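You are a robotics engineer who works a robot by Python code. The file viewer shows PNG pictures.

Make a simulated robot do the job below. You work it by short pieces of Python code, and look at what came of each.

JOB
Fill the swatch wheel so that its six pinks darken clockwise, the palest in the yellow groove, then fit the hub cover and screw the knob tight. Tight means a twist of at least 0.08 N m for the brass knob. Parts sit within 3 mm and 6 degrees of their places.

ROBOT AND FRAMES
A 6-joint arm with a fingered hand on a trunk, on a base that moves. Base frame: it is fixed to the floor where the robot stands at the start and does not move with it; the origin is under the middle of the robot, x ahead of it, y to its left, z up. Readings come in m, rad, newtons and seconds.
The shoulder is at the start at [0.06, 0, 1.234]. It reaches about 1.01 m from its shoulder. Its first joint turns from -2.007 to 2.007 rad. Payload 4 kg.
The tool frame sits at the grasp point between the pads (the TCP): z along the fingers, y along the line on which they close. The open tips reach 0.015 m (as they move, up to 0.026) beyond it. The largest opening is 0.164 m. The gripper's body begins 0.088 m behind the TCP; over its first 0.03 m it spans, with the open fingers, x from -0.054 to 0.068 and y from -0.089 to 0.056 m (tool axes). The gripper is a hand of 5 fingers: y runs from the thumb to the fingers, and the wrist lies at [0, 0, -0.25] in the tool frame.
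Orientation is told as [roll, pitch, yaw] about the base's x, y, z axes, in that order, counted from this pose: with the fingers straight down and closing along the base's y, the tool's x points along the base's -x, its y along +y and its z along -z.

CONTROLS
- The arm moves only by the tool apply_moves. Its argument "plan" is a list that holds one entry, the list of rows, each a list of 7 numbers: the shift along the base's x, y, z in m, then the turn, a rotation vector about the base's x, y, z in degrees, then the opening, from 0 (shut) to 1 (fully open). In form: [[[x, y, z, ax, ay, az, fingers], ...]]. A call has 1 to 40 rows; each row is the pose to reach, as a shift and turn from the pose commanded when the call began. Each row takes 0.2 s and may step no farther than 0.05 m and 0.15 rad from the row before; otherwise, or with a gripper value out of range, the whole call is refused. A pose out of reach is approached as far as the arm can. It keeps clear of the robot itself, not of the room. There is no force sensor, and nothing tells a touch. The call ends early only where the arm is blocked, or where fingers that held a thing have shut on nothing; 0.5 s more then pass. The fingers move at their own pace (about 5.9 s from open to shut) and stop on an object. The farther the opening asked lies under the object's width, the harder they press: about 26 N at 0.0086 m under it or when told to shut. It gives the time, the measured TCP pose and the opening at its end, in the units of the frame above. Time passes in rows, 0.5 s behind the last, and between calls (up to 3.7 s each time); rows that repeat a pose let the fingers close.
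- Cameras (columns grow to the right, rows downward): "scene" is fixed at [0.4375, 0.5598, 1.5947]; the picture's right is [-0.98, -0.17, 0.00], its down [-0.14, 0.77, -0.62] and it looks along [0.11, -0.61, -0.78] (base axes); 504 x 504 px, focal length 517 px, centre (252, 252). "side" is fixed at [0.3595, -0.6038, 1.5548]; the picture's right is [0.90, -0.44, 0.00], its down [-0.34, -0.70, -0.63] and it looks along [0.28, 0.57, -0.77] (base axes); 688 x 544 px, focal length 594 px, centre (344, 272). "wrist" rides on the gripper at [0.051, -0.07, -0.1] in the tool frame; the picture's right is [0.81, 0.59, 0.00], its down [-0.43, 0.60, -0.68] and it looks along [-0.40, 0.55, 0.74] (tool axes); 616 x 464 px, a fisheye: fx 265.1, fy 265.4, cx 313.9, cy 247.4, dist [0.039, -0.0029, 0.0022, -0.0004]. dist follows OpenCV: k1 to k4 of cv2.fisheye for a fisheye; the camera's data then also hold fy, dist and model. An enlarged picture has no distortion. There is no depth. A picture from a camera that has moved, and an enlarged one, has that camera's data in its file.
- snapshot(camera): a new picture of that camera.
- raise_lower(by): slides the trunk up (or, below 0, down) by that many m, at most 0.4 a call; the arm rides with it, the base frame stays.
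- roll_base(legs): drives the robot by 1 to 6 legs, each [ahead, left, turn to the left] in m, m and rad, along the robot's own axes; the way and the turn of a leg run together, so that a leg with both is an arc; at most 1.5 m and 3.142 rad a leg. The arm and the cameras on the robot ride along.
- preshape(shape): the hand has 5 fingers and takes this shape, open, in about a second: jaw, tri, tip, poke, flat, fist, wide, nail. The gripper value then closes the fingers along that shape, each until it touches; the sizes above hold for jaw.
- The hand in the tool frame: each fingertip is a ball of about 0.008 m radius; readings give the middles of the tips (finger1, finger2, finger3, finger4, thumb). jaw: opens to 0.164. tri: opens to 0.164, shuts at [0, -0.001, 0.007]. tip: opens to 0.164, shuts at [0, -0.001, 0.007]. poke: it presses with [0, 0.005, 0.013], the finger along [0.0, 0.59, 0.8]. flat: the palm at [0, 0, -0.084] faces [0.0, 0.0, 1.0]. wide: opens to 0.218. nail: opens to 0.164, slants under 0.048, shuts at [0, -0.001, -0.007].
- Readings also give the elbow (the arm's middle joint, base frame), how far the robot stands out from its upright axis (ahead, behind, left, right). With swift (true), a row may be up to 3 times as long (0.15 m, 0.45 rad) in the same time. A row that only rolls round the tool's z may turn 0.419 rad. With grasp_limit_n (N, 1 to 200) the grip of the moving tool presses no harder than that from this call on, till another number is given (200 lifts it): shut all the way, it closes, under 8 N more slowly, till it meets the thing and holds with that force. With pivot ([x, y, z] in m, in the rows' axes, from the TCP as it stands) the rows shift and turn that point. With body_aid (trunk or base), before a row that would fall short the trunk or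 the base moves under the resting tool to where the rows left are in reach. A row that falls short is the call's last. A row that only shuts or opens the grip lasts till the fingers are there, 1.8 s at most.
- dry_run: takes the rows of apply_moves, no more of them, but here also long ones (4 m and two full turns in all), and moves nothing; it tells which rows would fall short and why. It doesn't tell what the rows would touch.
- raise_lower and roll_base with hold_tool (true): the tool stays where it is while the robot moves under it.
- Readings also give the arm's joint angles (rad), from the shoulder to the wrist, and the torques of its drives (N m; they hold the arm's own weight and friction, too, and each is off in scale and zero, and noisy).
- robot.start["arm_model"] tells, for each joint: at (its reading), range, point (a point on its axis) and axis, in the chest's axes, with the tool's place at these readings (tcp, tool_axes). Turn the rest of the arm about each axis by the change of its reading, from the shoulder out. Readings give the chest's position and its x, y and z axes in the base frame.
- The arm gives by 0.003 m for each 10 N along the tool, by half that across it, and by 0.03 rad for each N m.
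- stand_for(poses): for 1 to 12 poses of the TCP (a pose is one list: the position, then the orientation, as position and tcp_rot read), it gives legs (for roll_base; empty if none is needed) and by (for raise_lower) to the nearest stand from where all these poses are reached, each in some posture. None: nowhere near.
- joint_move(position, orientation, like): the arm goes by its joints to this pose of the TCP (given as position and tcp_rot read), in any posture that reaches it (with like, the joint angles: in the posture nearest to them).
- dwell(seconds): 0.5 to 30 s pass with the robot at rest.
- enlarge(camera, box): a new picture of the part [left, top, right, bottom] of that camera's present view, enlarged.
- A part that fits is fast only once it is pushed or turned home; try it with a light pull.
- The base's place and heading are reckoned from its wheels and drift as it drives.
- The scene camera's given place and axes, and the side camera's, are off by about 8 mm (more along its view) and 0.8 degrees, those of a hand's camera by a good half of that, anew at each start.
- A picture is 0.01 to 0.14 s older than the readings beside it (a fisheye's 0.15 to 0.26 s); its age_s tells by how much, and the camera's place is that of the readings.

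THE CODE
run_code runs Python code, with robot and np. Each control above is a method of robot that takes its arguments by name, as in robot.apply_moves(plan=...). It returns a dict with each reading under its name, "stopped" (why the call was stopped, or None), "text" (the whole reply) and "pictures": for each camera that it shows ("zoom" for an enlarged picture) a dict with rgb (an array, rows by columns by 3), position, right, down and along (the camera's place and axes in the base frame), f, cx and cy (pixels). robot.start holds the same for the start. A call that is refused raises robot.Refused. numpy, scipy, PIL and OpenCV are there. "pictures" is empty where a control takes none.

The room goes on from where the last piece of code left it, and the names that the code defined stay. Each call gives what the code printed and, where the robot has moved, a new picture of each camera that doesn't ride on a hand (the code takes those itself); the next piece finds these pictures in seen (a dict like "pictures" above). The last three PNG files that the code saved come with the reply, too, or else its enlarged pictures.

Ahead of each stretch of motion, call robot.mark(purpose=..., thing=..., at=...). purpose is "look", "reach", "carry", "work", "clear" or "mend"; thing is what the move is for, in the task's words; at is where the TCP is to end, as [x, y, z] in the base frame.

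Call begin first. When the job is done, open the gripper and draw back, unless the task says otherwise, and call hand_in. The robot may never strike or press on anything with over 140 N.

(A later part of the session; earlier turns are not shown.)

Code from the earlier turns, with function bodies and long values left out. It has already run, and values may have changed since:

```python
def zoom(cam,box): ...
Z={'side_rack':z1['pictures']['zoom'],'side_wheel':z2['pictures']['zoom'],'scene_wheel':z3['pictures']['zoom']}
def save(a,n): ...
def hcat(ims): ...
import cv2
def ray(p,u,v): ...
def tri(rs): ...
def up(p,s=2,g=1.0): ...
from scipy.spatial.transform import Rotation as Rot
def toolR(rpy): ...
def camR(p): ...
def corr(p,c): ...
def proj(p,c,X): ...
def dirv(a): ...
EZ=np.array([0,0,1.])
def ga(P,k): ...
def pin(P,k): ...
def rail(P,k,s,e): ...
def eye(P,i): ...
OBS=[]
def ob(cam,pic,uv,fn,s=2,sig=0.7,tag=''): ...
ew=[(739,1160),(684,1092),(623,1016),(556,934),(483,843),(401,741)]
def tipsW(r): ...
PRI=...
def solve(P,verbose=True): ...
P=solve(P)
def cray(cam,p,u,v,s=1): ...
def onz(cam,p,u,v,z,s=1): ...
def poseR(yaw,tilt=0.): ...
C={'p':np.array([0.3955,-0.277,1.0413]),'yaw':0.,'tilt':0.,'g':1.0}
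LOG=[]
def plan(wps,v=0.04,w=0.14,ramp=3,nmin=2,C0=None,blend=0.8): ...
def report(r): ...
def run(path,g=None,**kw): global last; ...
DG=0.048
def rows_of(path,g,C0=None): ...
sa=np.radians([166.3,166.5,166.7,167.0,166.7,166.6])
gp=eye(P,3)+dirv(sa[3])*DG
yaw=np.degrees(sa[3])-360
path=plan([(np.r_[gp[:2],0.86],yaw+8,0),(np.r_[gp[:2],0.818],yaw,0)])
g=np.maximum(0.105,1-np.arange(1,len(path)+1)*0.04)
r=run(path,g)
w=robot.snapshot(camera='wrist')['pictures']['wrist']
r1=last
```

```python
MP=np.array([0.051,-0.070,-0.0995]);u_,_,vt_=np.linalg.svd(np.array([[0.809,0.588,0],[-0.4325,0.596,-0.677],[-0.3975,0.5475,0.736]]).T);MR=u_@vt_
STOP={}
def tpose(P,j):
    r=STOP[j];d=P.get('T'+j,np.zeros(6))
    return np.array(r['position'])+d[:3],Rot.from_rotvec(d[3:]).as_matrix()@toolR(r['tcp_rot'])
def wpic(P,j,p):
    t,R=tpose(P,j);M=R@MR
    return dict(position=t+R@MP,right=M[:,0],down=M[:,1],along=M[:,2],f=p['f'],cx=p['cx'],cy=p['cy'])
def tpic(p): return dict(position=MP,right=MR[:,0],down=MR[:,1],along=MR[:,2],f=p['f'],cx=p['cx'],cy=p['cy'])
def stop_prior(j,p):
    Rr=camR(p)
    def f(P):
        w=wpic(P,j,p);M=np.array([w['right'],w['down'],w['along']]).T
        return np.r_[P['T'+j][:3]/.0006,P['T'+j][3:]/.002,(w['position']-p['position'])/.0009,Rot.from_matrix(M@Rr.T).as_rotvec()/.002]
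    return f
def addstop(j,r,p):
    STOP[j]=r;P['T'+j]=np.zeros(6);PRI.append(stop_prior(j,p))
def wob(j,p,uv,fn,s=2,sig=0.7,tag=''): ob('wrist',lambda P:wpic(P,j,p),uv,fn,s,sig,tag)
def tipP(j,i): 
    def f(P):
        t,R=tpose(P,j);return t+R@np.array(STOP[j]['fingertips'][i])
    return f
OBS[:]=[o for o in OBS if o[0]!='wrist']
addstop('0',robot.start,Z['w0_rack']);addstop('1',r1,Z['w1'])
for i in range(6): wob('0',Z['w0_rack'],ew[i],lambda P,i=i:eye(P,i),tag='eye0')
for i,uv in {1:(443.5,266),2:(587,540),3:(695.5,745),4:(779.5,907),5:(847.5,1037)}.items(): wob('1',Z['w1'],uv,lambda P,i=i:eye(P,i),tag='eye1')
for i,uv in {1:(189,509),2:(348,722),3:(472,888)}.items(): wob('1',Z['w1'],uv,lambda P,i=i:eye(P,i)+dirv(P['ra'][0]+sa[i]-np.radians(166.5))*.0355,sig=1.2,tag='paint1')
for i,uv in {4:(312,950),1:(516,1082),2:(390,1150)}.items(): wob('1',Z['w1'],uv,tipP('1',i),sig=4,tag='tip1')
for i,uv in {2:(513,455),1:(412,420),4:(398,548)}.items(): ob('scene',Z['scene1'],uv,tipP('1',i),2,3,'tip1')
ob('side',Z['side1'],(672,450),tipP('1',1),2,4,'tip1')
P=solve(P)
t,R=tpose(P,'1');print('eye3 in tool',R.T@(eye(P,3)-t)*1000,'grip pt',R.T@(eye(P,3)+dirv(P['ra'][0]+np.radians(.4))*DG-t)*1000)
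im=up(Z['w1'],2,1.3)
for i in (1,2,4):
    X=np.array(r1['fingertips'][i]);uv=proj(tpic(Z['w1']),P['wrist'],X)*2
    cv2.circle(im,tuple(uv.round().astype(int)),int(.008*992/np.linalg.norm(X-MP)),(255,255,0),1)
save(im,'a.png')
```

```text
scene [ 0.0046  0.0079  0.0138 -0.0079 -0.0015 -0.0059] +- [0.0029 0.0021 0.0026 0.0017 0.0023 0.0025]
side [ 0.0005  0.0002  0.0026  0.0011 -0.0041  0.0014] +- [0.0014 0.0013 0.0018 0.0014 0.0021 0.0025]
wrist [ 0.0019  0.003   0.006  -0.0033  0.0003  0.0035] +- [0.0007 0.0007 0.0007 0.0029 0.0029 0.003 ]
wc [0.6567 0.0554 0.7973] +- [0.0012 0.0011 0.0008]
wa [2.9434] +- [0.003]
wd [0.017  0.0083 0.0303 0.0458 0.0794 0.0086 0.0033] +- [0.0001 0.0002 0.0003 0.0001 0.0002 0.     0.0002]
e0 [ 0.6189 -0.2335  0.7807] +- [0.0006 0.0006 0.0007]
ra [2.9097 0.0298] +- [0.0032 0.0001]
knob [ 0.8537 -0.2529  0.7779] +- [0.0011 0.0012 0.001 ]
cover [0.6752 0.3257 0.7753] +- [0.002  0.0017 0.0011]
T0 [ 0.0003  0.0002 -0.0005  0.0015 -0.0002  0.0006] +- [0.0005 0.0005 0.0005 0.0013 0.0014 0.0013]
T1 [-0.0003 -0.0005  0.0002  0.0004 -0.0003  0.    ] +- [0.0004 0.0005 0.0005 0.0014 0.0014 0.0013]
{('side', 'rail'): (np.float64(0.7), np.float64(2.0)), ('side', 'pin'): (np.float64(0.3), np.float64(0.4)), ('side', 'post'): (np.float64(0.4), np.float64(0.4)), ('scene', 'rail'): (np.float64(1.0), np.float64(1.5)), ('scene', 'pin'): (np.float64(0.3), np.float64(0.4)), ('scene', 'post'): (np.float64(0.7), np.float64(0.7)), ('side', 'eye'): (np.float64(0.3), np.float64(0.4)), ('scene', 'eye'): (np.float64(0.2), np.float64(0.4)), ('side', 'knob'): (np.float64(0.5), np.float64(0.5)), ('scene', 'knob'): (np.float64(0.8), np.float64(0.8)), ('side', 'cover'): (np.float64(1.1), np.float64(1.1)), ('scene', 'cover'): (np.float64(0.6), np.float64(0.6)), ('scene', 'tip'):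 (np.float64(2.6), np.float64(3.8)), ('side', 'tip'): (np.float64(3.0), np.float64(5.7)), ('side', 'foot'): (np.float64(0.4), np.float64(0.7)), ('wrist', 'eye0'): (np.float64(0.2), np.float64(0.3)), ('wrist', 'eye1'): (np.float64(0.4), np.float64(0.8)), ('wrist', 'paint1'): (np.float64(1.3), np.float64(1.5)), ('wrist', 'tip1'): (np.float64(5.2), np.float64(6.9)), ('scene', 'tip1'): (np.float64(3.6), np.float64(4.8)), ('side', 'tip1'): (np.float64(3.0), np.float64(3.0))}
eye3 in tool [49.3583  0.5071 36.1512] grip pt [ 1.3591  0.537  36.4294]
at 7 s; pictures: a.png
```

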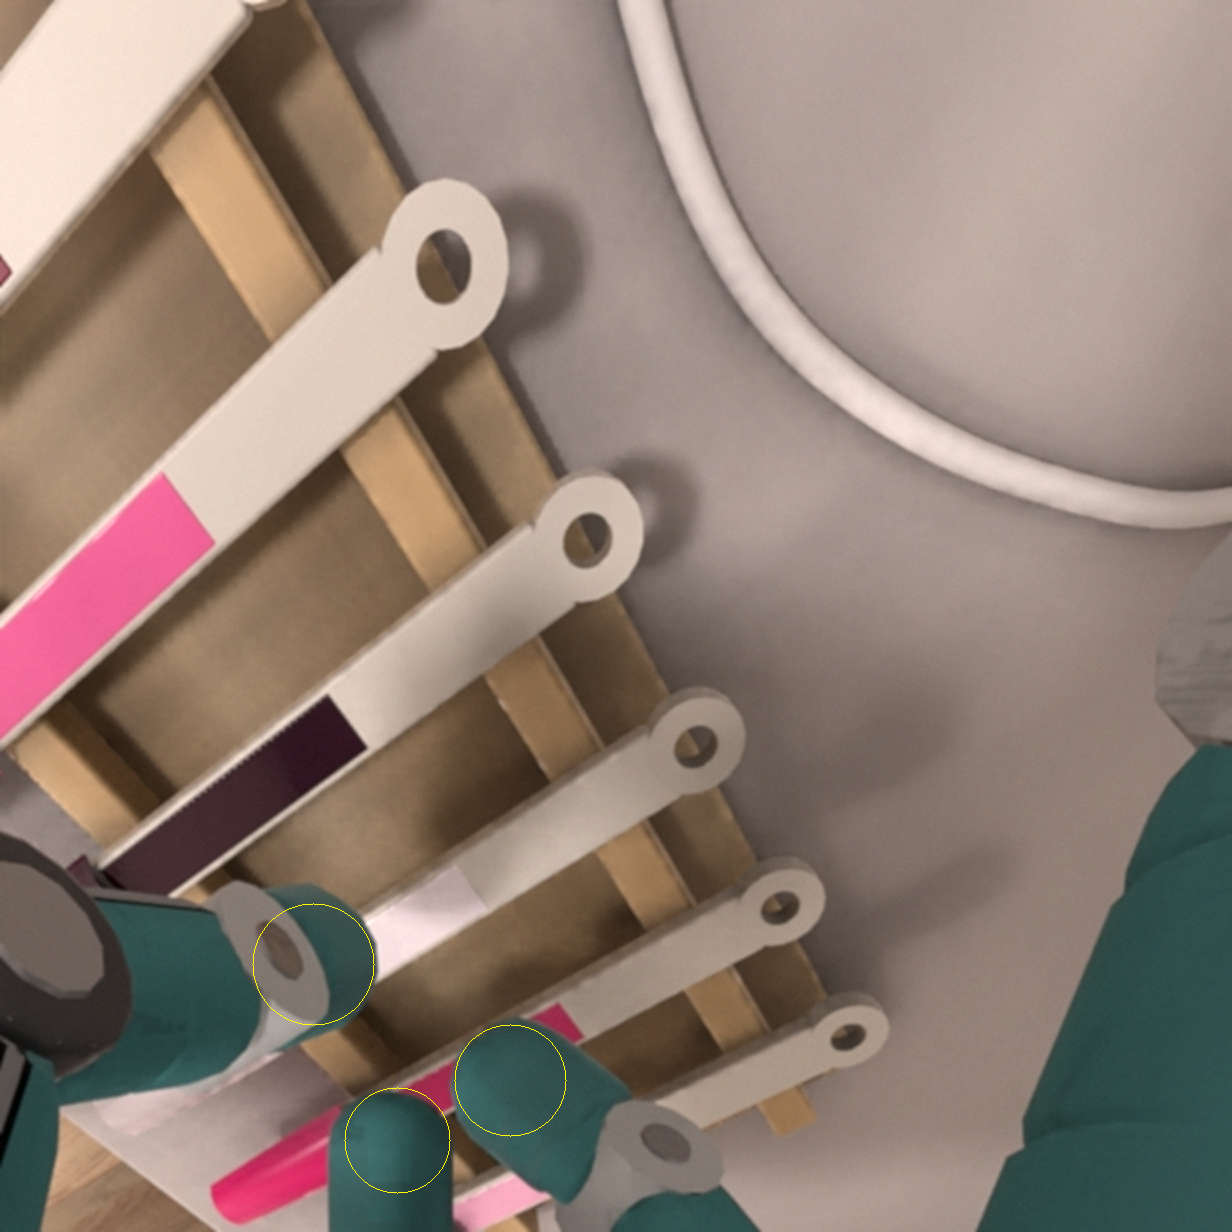

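```python
t,R=tpose(P,'1')
d=R@np.array([0.0013,0.0021,0]);d[2]=0
p1=C['p']+d-EZ*0.015;p2=C['p']+d-EZ*0.0309
r=run(plan([(p1,C['yaw'],0),(p2,C['yaw'],0)],v=0.008,ramp=2))
r2=r;print(r['fingertips'])
WB=[250,110,450,280]
Z['w2']=zoom('wrist',WB);save(up(Z['w2'],2,1.4),'a.png')
Z['scene2']=zoom('scene',[235,128,315,208]);save(up(Z['scene2'],2,1.7),'b.png')
```

```text
t 8.9 stopped None pos [0.5525, -0.3133, 0.7859] err mm [ 1.2333  0.5307 -1.2   ] rot err [-0.03  0.36  0.07] open 0.0169
   q [0.565, 1.103, 0.0, 1.471, -0.002, 0.571, 1.23] tau [-0.07, -23.44, -1.86, -6.18, 0.16, 0.12, 0.04]
[[0.1122, -0.0362, -0.0112], [0.0095, 0.0132, 0.007], [-0.01, 0.0136, 0.0078], [-0.1114, -0.0355, -0.011], [0.0, -0.0169, 0.0067]]
at 9 s; pictures: scene, side, a.png, b.png
```

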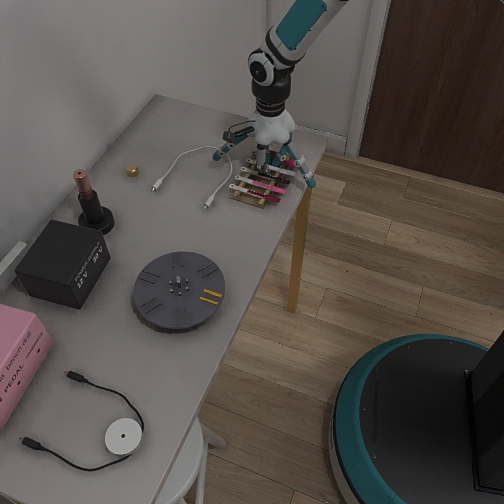

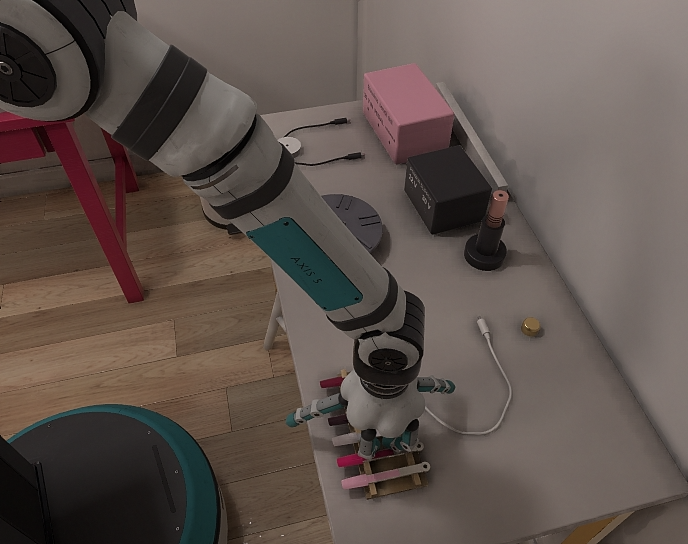

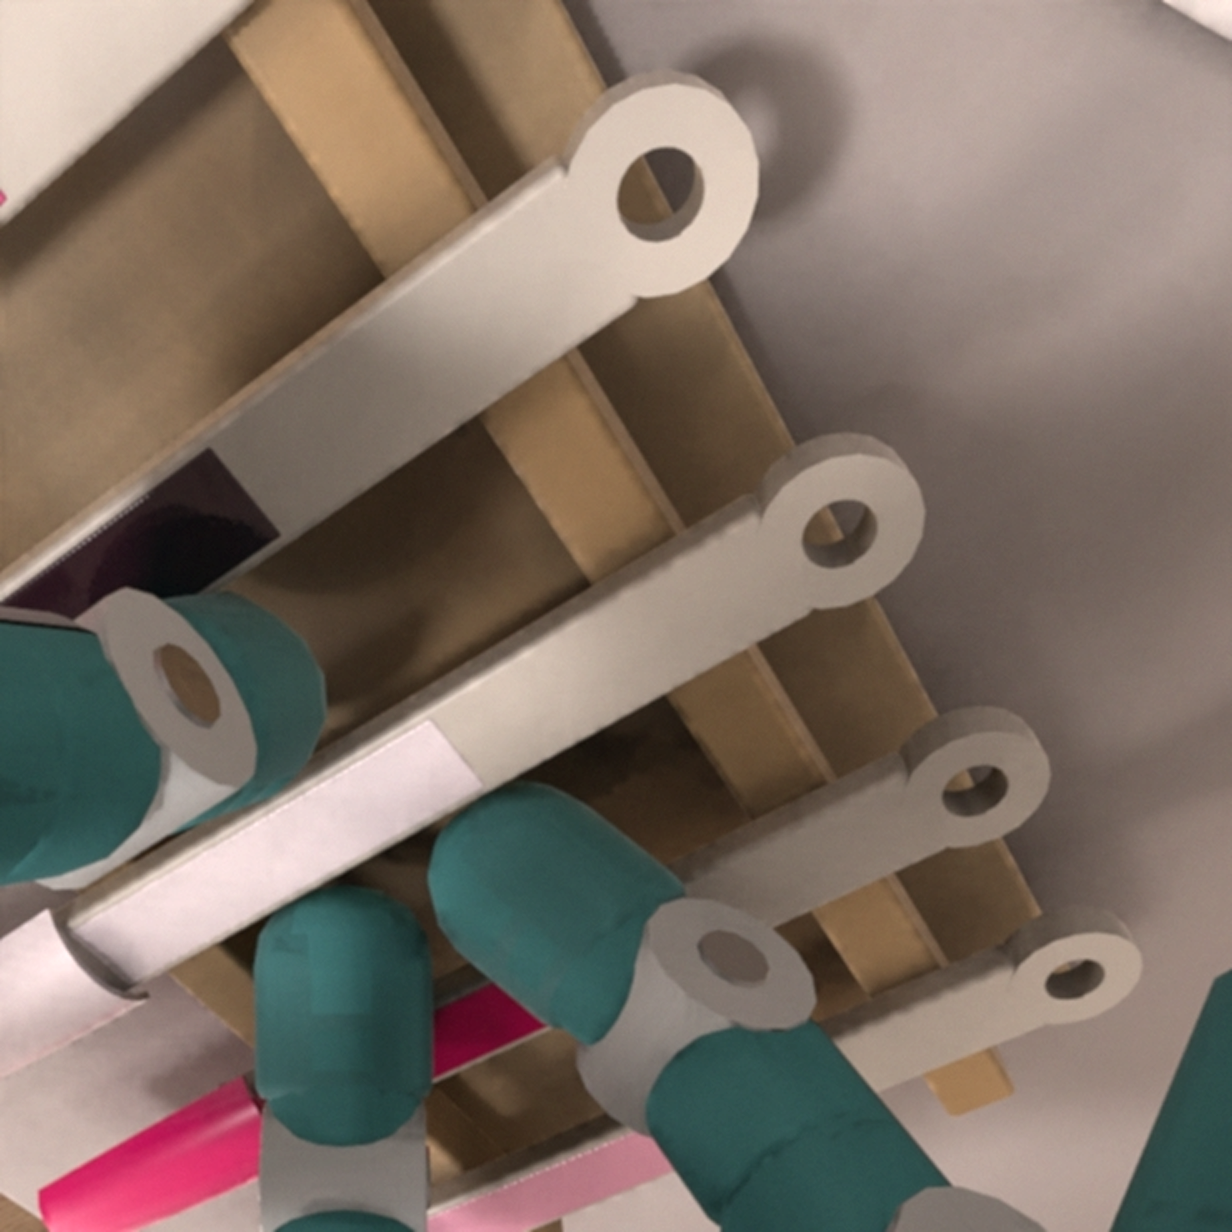

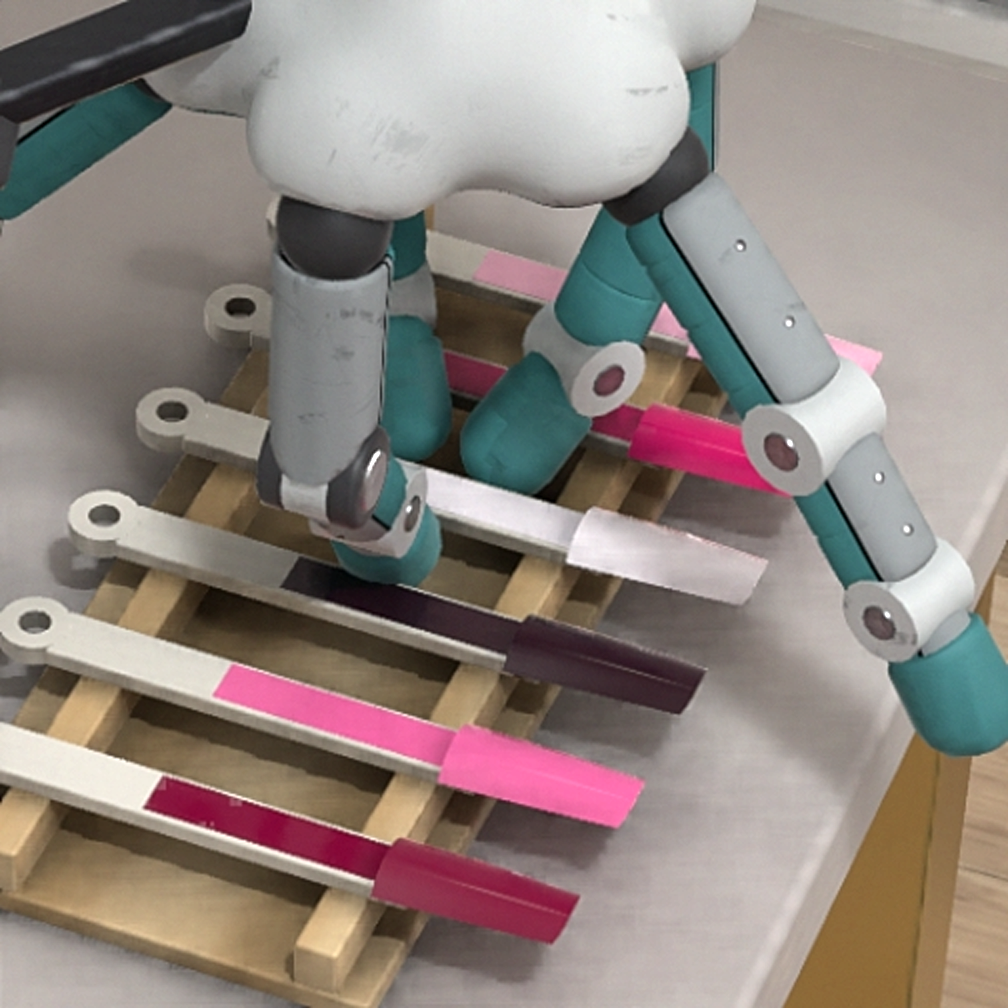

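```python
def stop_prior(j,p):
    Rr=camR(p)
    def f(P):
        w=wpic(P,j,p);M=np.array([w['right'],w['down'],w['along']]).T
        return np.r_[P['T'+j][:3]/.001,P['T'+j][3:]/.002,(w['position']-p['position'])/.001,Rot.from_matrix(M@Rr.T).as_rotvec()/.002]
    return f
del PRI[3:]
addstop('0',robot.start,Z['w0_rack']);addstop('1',r1,Z['w1']);addstop('2',r2,Z['w2'])
rho=0.0166
nom=[[0.112,-0.036,-0.011],[.588*rho,.809*rho,.007],[-.588*rho,.809*rho,.007],[-0.112,-0.036,-0.011],[0,-rho,.007]]
STOP['1']=dict(r1,fingertips=nom);STOP['2']=dict(r2,fingertips=nom)
for i,uv in {2:(660.5,194),3:(839.5,533),4:(974.5,790),5:(1074,979)}.items(): wob('2',Z['w2'],uv,lambda P,i=i:eye(P,i),sig=1,tag='eye2')
for i,uv in {2:(245,492),3:(458,752)}.items(): wob('2',Z['w2'],uv,lambda P,i=i:eye(P,i)+dirv(P['ra'][0]+sa[i]-np.radians(166.5))*.0355,sig=2,tag='paint2')
P['scr']=np.array([.028,-.012,.010])
def screw(j,ang,s):
    def f(P):
        t,R=tpose(P,j);a=np.radians(ang)
        return t+R@(dirv(a)*P['scr'][0]+EZ*P['scr'][1]+s*dirv(a+np.pi/2)*P['scr'][2])
    return f
wob('2',Z['w2'],(732,957),screw('2',54,-1),sig=1.5,tag='scr');wob('2',Z['w2'],(187,686),screw('2',-90,1),sig=3,tag='scr')
ob('scene',Z['scene1'],(618,380),screw('1',126,1),tag='scr');ob('scene',Z['scene2'],(608,380),screw('2',126,1),tag='scr')
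ob('scene',Z['scene1'],(418,514),screw('1',-90,-1),sig=1.5,tag='scr');ob('scene',Z['scene2'],(411,514),screw('2',-90,-1),sig=1.5,tag='scr')
ob('side',Z['side1'],(746,533),screw('1',54,1),tag='scr')
P=solve(P)
t,R=tpose(P,'2');print('eye3 in tool',R.T@(eye(P,3)-t)*1000,'grip pt',R.T@(eye(P,3)+dirv(P['ra'][0]+np.radians(.4))*DG-t)*1000)
for j,l in (('1',0),('2',1)): print((tpose(P,j)[0]-LOG[l][0]['p'])*1000)
im=up(Z['scene1'],2,1.7);im2=up(Z['side1'],2,1.7);im3=up(Z['w2'],2,1.5)
for i in (1,2,3,4):
    X=tipP('1',i)(P)
    for I,c,p in ((im,'scene',Z['scene1']),(im2,'side',Z['side1'])):
        cv2.circle(I,tuple((proj(p,P[c],X)*2).round().astype(int)),int(.008*2*p['f']/((X-p['position'])@p['along'])),(255,255,0),1)
    X=np.array(nom[i]);cv2.circle(im3,tuple((proj(tpic(Z['w2']),P['wrist'],X)*2).round().astype(int)),int(.008*2*Z['w2']['f']/(np.linalg.norm(X-MP)-.005)),(255,255,0),1)
save(hcat([im[250:750,250:750],im2[200:700,400:900],im3[550:1100,100:750]]),'a.png')
```

```text
scene [ 0.0015  0.0104  0.0132 -0.0055  0.0003 -0.0054] +- [0.0026 0.002  0.0025 0.0017 0.0021 0.0022]
side [-0.0019 -0.0003  0.0016  0.0011 -0.0008  0.0014] +- [0.0013 0.0012 0.0017 0.0014 0.0019 0.0022]
wrist [ 0.0015  0.0021  0.0042 -0.0087 -0.0009  0.0053] +- [0.0004 0.0005 0.0005 0.0026 0.0025 0.0026]
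wc [0.6581 0.0558 0.7973] +- [0.0011 0.001  0.0008]
wa [2.9421] +- [0.0026]
wd [0.017  0.0083 0.0303 0.0459 0.0795 0.0086 0.0033] +- [0.0001 0.0002 0.0003 0.0001 0.0002 0.     0.0002]
e0 [ 0.6198 -0.2336  0.7812] +- [0.0005 0.0006 0.0007]
ra [2.9077 0.0299] +- [0.0027 0.0001]
knob [ 0.8549 -0.2533  0.7783] +- [0.001  0.0011 0.001 ]
cover [0.677  0.3261 0.7751] +- [0.0017 0.0016 0.001 ]
T0 [ 0.0003  0.0005 -0.0009  0.0014  0.0001  0.0011] +- [0.0006 0.0006 0.0007 0.0013 0.0013 0.0013]
T1 [-0.0001 -0.0018 -0.0001  0.0016 -0.0004  0.0007] +- [0.0004 0.0004 0.0005 0.0013 0.0013 0.0012]
T2 [-0.0019  0.0007 -0.      0.002   0.001   0.0004] +- [0.0004 0.0004 0.0005 0.0013 0.0014 0.0012]
scr [ 0.0309 -0.0111  0.0091] +- [0.0002 0.0005 0.0002]
{('side', 'rail'): (np.float64(0.7), np.float64(2.2)), ('side', 'pin'): (np.float64(0.3), np.float64(0.4)), ('side', 'post'): (np.float64(0.5), np.float64(0.5)), ('scene', 'rail'): (np.float64(0.9), np.float64(1.5)), ('scene', 'pin'): (np.float64(0.4), np.float64(0.5)), ('scene', 'post'): (np.float64(0.5), np.float64(0.5)), ('side', 'eye'): (np.float64(0.9), np.float64(1.0)), ('scene', 'eye'): (np.float64(0.6), np.float64(0.8)), ('side', 'knob'): (np.float64(0.0), np.float64(0.0)), ('scene', 'knob'): (np.float64(0.0), np.float64(0.0)), ('side', 'cover'): (np.float64(0.2), np.float64(0.2)), ('scene', 'cover'): (np.float64(0.1), np.float64(0.1)), ('scene', 'tip'): (np.float64(3.6), np.float64(5.7)), ('side', 'tip'): (np.float64(3.6), np.float64(7.0)), ('side', 'foot'): (np.float64(0.5), np.float64(0.6)), ('wrist', 'eye0'): (np.float64(0.3), np.float64(0.4)), ('wrist', 'eye1'): (np.float64(0.5), np.float64(0.9)), ('wrist', 'paint1'): (np.float64(1.5), np.float64(1.7)), ('wrist', 'tip1'): (np.float64(5.7), np.float64(10.2)), ('scene', 'tip1'):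 (np.float64(1.8), np.float64(3.1)), ('side', 'tip1'): (np.float64(5.1), np.float64(5.1)), ('wrist', 'eye2'): (np.float64(1.0), np.float64(1.8)), ('wrist', 'paint2'): (np.float64(1.5), np.float64(2.7)), ('wrist', 'scr'): (np.float64(12.1), np.float64(18.3)), ('scene', 'scr'): (np.float64(5.6), np.float64(8.8)), ('side', 'scr'): (np.float64(2.3), np.float64(2.3))}
eye3 in tool [49.0714 -2.8718  4.2905] grip pt [ 1.0728 -2.9524  4.645 ]
[ 0.3628  1.2053 -1.076 ]
[-0.6743  1.2145 -1.2393]
at 9 s; pictures: a.png
```

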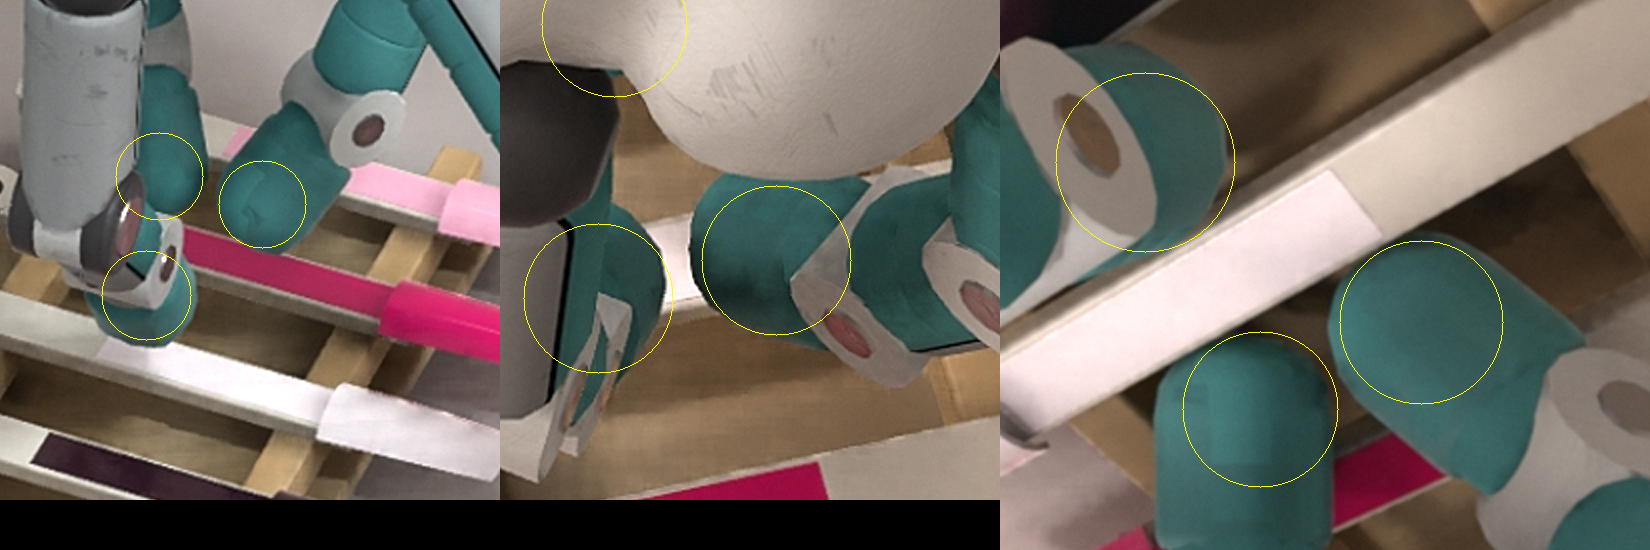

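```python
OBS[:]=[o for o in OBS if o[5]!='scr']
P['scr']=np.array([.028,-.012,.010,.012])
def screw(j,ang,s):
    def f(P):
        t,R=tpose(P,j);a=np.radians(ang)
        return t+R@(dirv(a)*P['scr'][0]+EZ*P['scr'][1]+s*dirv(a+np.pi/2)*P['scr'][3 if ang==-90 else 2])
    return f
wob('2',Z['w2'],(732,957),screw('2',54,-1),sig=1.5,tag='scr');wob('2',Z['w2'],(187,686),screw('2',-90,1),sig=3,tag='scr')
ob('scene',Z['scene1'],(618,380),screw('1',126,1),tag='scr');ob('scene',Z['scene2'],(608,380),screw('2',126,1),tag='scr')
ob('scene',Z['scene1'],(418,514),screw('1',-90,-1),sig=1.5,tag='scr');ob('scene',Z['scene2'],(411,514),screw('2',-90,-1),sig=1.5,tag='scr')
ob('side',Z['side1'],(746,533),screw('1',54,1),tag='scr')
P=solve(P)
t,R=tpose(P,'2');gt=R.T@(eye(P,3)+dirv(P['ra'][0]+np.radians(.4))*DG-t)*1000;print('eye3 in tool',R.T@(eye(P,3)-t)*1000,'grip pt',gt)
for j,l in (('1',0),('2',1)): print((tpose(P,j)[0]-LOG[l][0]['p'])*1000)
assert 3.8<gt[2]<6.3
def hold(n): return np.tile(np.r_[C['p'],C['yaw'],C['tilt']],(n,1))
r=run(hold(1),0.0,grasp_limit_n=8);print(r['fingertips'])
Z['w3']=zoom('wrist',WB);save(up(Z['w3'],2,1.4),'a.png')
```

```text
scene [-0.0005  0.0095  0.0136 -0.006   0.0018 -0.0037] +- [0.0026 0.002  0.0025 0.0017 0.0021 0.0022]
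side [-0.0035  0.0001  0.0018  0.0015  0.0015  0.0031] +- [0.0013 0.0012 0.0017 0.0014 0.0019 0.0022]
wrist [ 0.0016  0.0023  0.0043 -0.0085 -0.0022  0.0057] +- [0.0004 0.0005 0.0005 0.0026 0.0025 0.0026]
wc [0.6589 0.0553 0.7974] +- [0.0011 0.001  0.0008]
wa [2.9397] +- [0.0026]
wd [0.017  0.0083 0.0303 0.0459 0.0794 0.0086 0.0033] +- [0.0001 0.0002 0.0003 0.0001 0.0002 0.     0.0002]
e0 [ 0.6198 -0.2339  0.7813] +- [0.0005 0.0006 0.0007]
ra [2.9062 0.0299] +- [0.0028 0.0001]
knob [ 0.8549 -0.2541  0.7783] +- [0.001  0.0011 0.001 ]
cover [0.6784 0.3254 0.7753] +- [0.0018 0.0016 0.001 ]
T0 [ 0.0001  0.0006 -0.001   0.0016  0.0004  0.0011] +- [0.0006 0.0006 0.0007 0.0013 0.0013 0.0013]
T1 [ 0.0001 -0.002   0.      0.0013 -0.0001  0.0011] +- [0.0004 0.0004 0.0005 0.0013 0.0013 0.0012]
T2 [-0.0019  0.0005 -0.      0.0017  0.0009  0.0006] +- [0.0004 0.0004 0.0005 0.0014 0.0014 0.0012]
scr [ 0.0307 -0.0115  0.0098  0.0076] +- [0.0002 0.0006 0.0003 0.0003]
{('side', 'rail'): (np.float64(0.7), np.float64(2.2)), ('side', 'pin'): (np.float64(0.3), np.float64(0.5)), ('side', 'post'): (np.float64(0.5), np.float64(0.5)), ('scene', 'rail'): (np.float64(0.9), np.float64(1.5)), ('scene', 'pin'): (np.float64(0.4), np.float64(0.5)), ('scene', 'post'): (np.float64(0.6), np.float64(0.6)), ('side', 'eye'): (np.float64(1.0), np.float64(1.4)), ('scene', 'eye'): (np.float64(0.8), np.float64(1.0)), ('side', 'knob'): (np.float64(0.1), np.float64(0.1)), ('scene', 'knob'): (np.float64(0.2), np.float64(0.2)), ('side', 'cover'): (np.float64(0.7), np.float64(0.7)), ('scene', 'cover'): (np.float64(0.4), np.float64(0.4)), ('scene', 'tip'): (np.float64(3.8), np.float64(5.9)), ('side', 'tip'): (np.float64(4.5), np.float64(6.9)), ('side', 'foot'): (np.float64(0.5), np.float64(0.6)), ('wrist', 'eye0'): (np.float64(0.3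), np.float64(0.4)), ('wrist', 'eye1'): (np.float64(0.6), np.float64(1.0)), ('wrist', 'paint1'): (np.float64(1.5), np.float64(1.9)), ('wrist', 'tip1'): (np.float64(5.9), np.float64(9.9)), ('scene', 'tip1'): (np.float64(2.1), np.float64(3.2)), ('side', 'tip1'): (np.float64(5.6), np.float64(5.6)), ('wrist', 'eye2'): (np.float64(1.0), np.float64(1.8)), ('wrist', 'paint2'): (np.float64(1.3), np.float64(2.5)), ('wrist', 'scr'): (np.float64(7.5), np.float64(10.5)), ('scene', 'scr'): (np.float64(4.6), np.float64(7.5)), ('side', 'scr'): (np.float64(3.1), np.float64(3.1))}
eye3 in tool [48.9255 -2.798   4.2484] grip pt [ 0.9271 -2.9628  4.5979]
[ 0.4868  1.0351 -0.9861]
[-0.6196  1.0432 -1.2189]
t 10.2 stopped None pos [0.553, -0.3135, 0.7855] err mm [ 1.7333  0.3307 -1.6   ] rot err [-0.03  0.36  0.07] open 0.0081
   q [0.565, 1.107, 0.0, 1.468, -0.002, 0.571, 1.23] tau [0.08, -24.24, -1.95, -5.94, 0.13, 0.05, 0.06]
[[0.1031, -0.0327, -0.0026], [0.0068, 0.0099, 0.0066], [-0.0073, 0.009, 0.0067], [-0.1033, -0.0326, -0.0023], [-0.0002, -0.0127, 0.0065]]
at 10 s; pictures: scene, side, a.png
```

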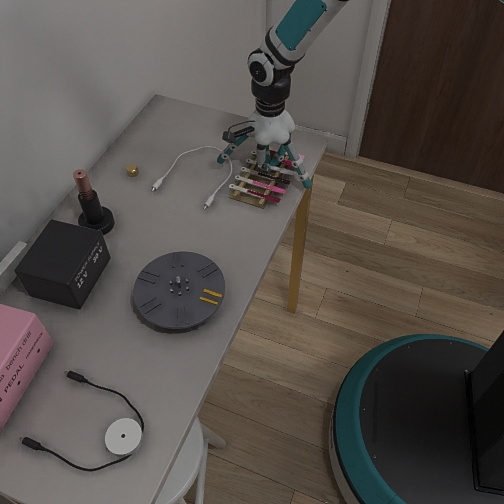

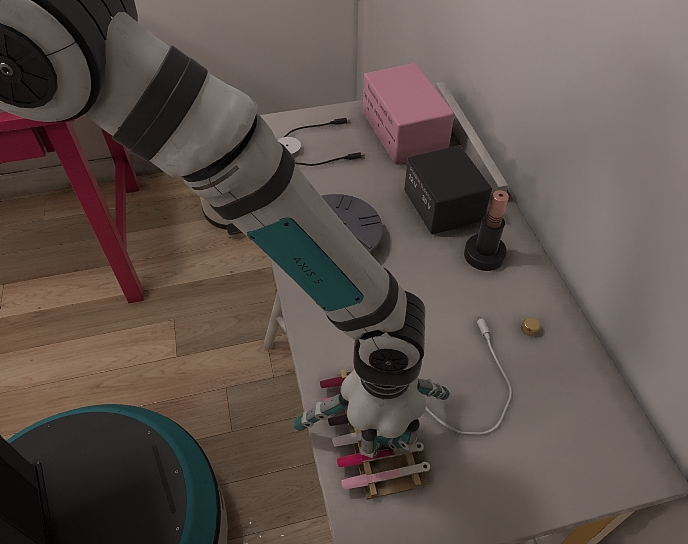

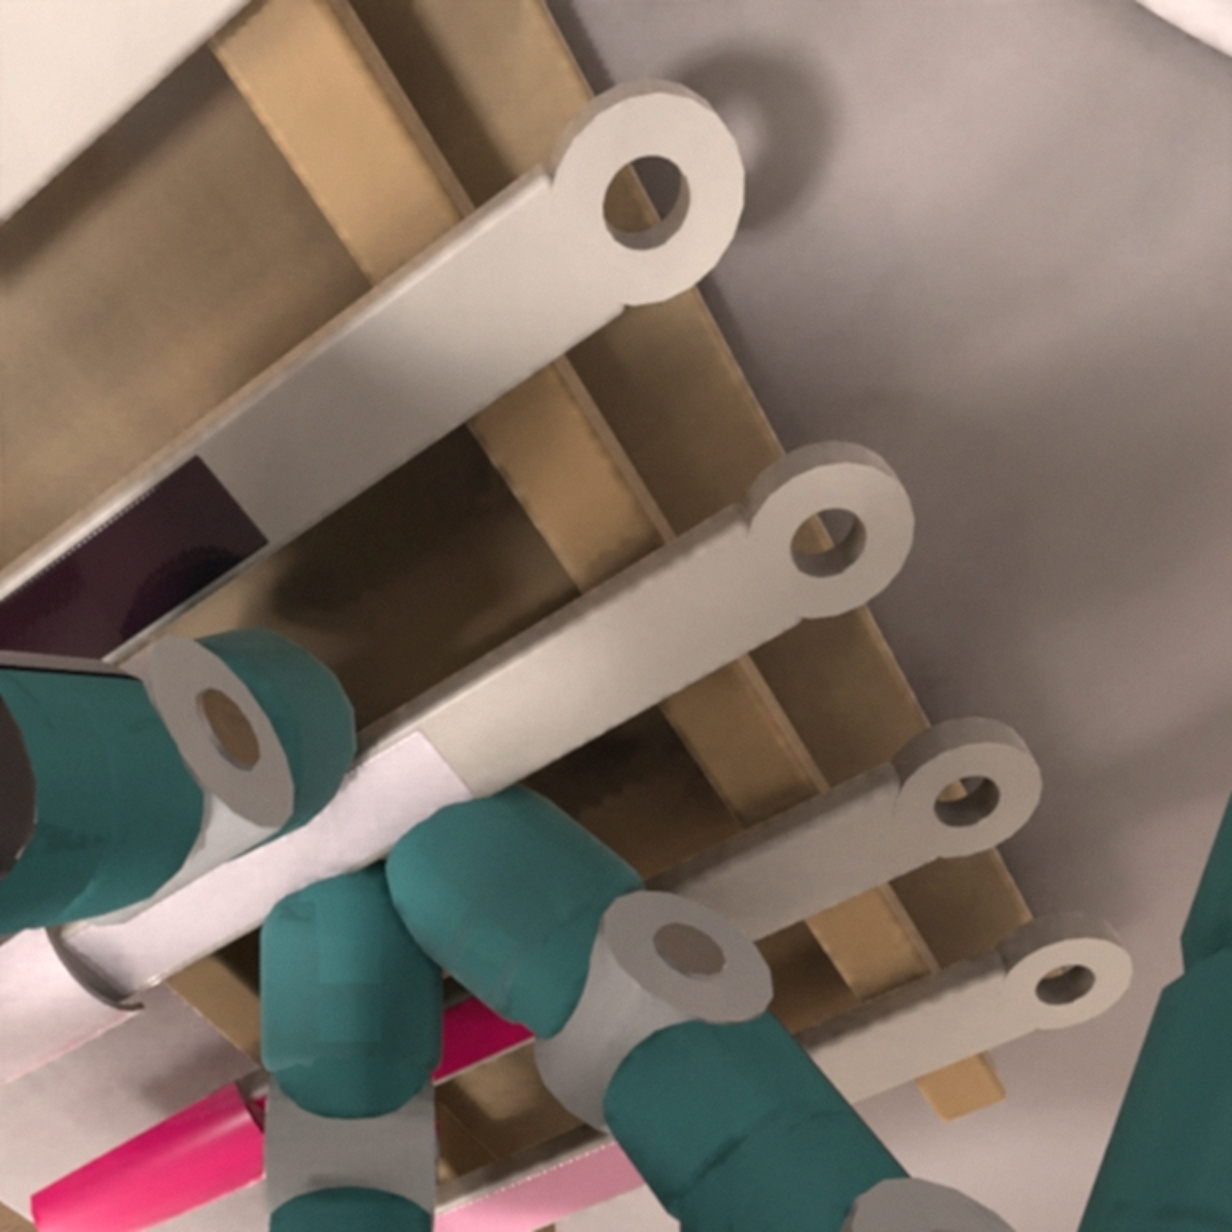

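```python
r=robot.enlarge(camera='wrist',box=WB);print(r['text'],r.keys());Z['w3b']=r['pictures']['zoom'];save(up(Z['w3b'],2,1.4),'a.png')
Z['scene3']=zoom('scene',[235,128,315,208]);save(up(Z['scene3'],2,1.7),'b.png')
print(robot.dry_run(plan=[rows_of(hold(1),0)])['text'])
```

```text
2.65 times; it has an f, cx and cy of its own dict_keys(['stopped', 'text', '2.65 times; it has an f, cx and cy of its own', 'pictures'])
every row is in reach
fingertips at the last pose, as now bent (base frame): [[0.659, -0.304, 0.788], [0.556, -0.325, 0.779], [0.543, -0.322, 0.779], [0.459, -0.258, 0.788], [0.554, -0.302, 0.779]]
at 10 s; pictures: scene, side, a.png, b.png
```

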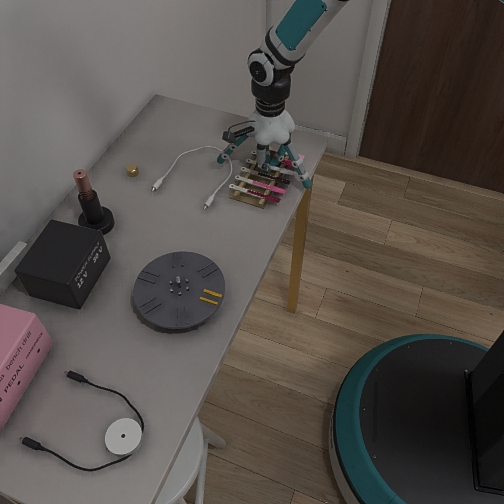

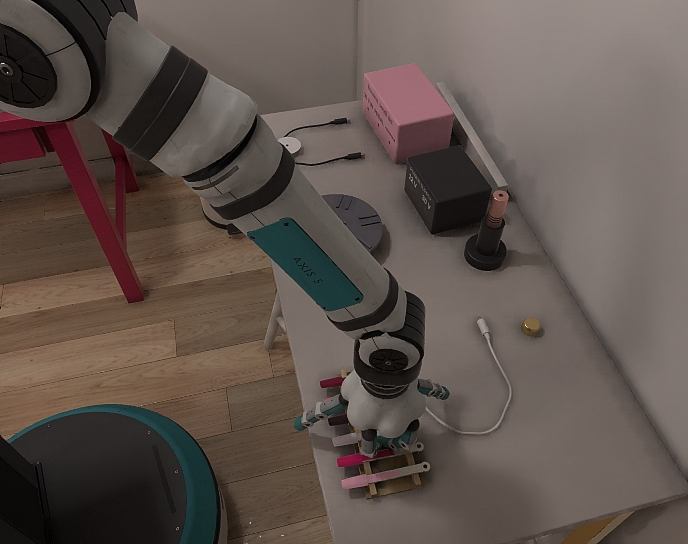

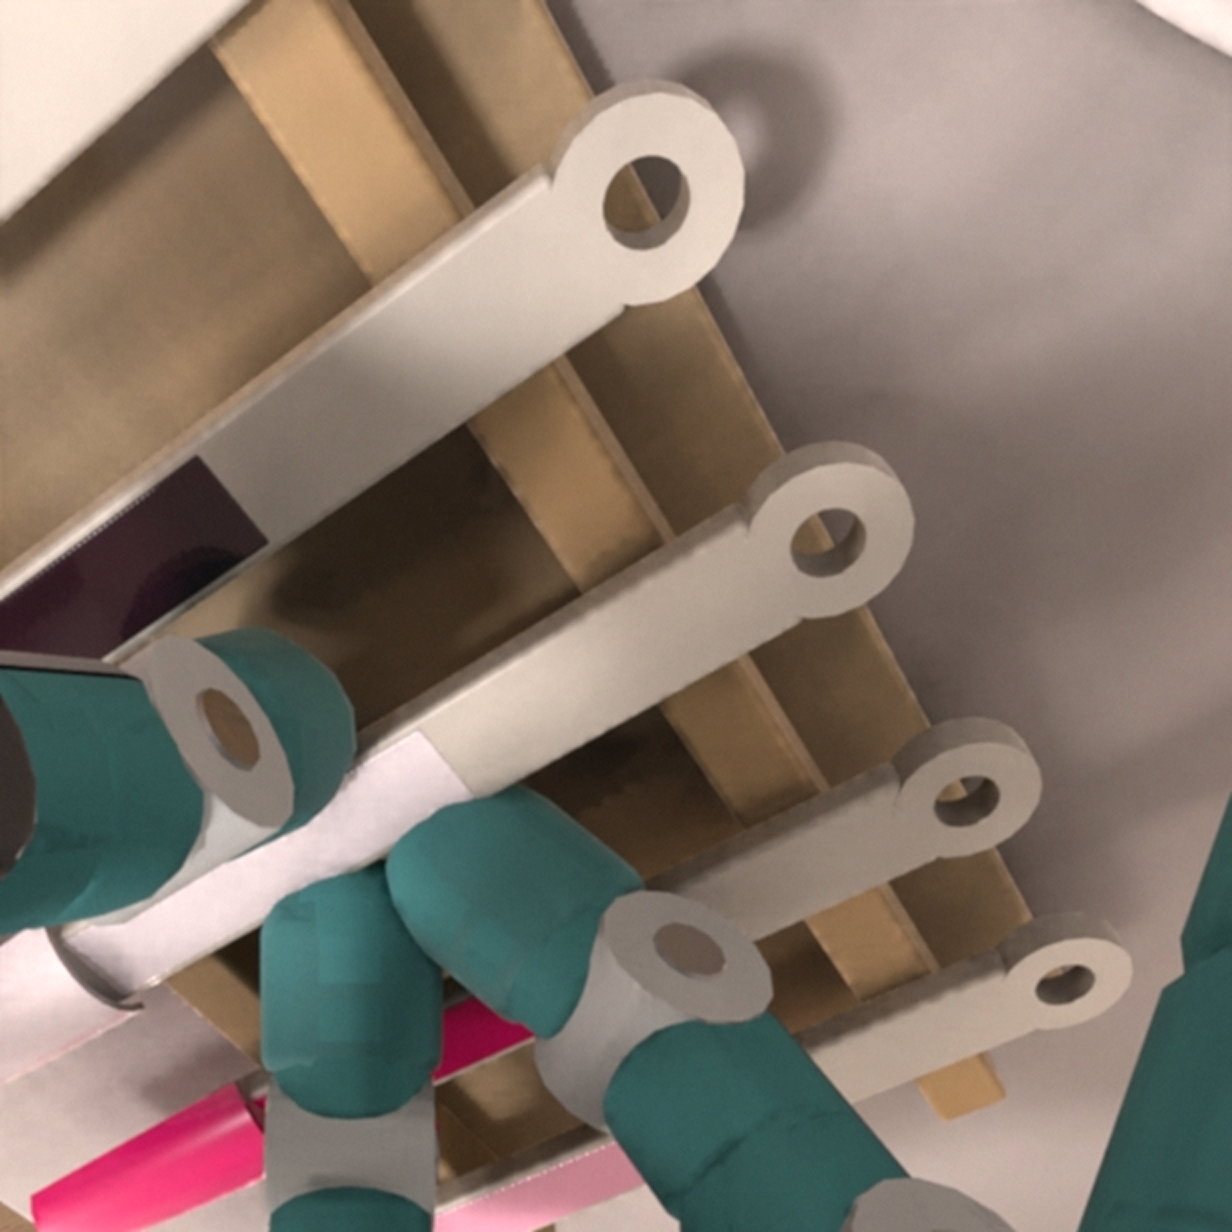

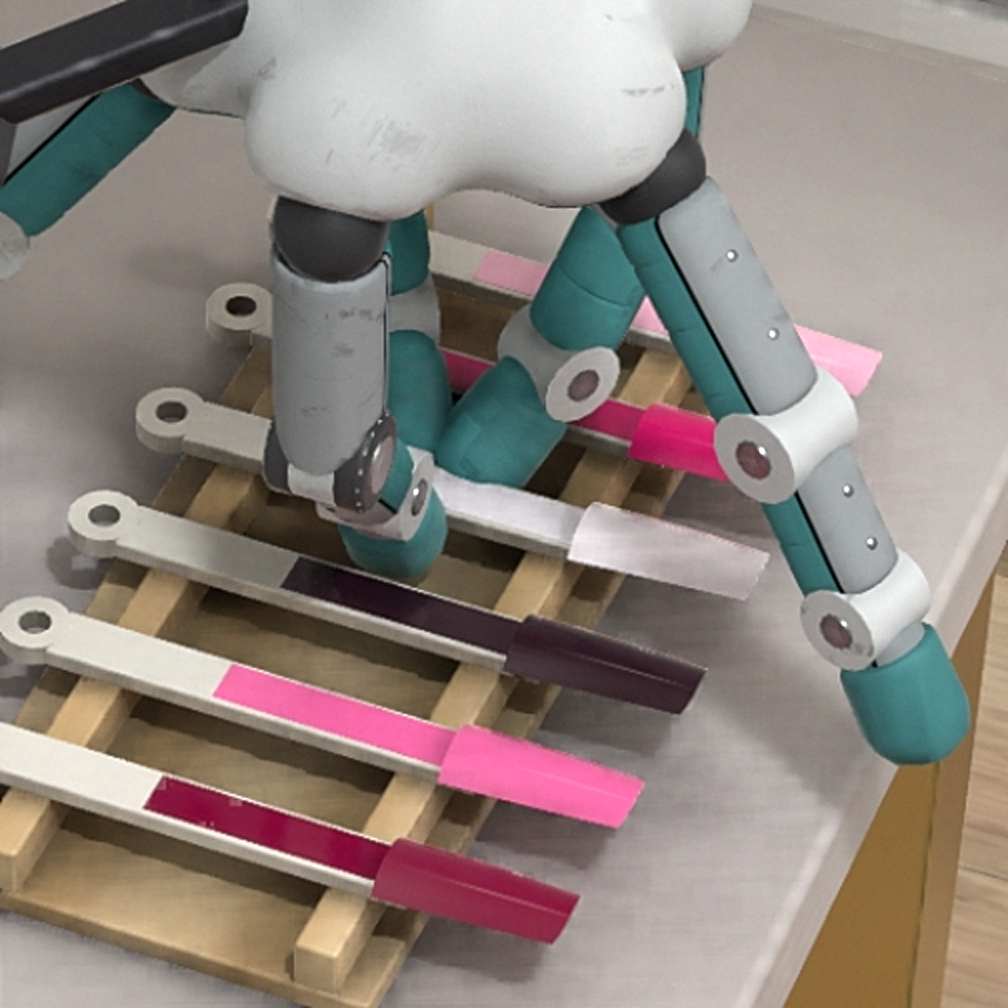

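```python
pp=pin(P,0)+dirv(ga(P,0))*DG+EZ*.011
robot.mark(purpose='carry',thing='palest pink swatch',at=[float(x) for x in pp])
r=run(plan([(C['p']+EZ*0.05,C['yaw'],0)],v=0.015,ramp=3));print(r['fingertips']);r4=r
Z['w4']=zoom('wrist',WB);save(up(Z['w4'],2,1.4),'a.png')
Z['scene4']=zoom('scene',[230,115,310,195]);save(up(Z['scene4'],2,1.7),'b.png')
```

```text
t 11.9 stopped None pos [0.5537, -0.3129, 0.8362] err mm [ 2.4333  0.9307 -0.9   ] rot err [-0.03  0.36  0.07] open 0.0079
   q [0.565, 0.991, 0.0, 1.531, -0.002, 0.621, 1.23] tau [-0.33, -23.97, -1.88, -5.97, 0.14, 0.06, 0.09]
[[0.0908, -0.0288, 0.0048], [0.0068, 0.0099, 0.0066], [-0.0073, 0.009, 0.0067], [-0.0898, -0.0285, 0.0044], [-0.0002, -0.0127, 0.0065]]
at 12 s; pictures: scene, side, a.png, b.png
```

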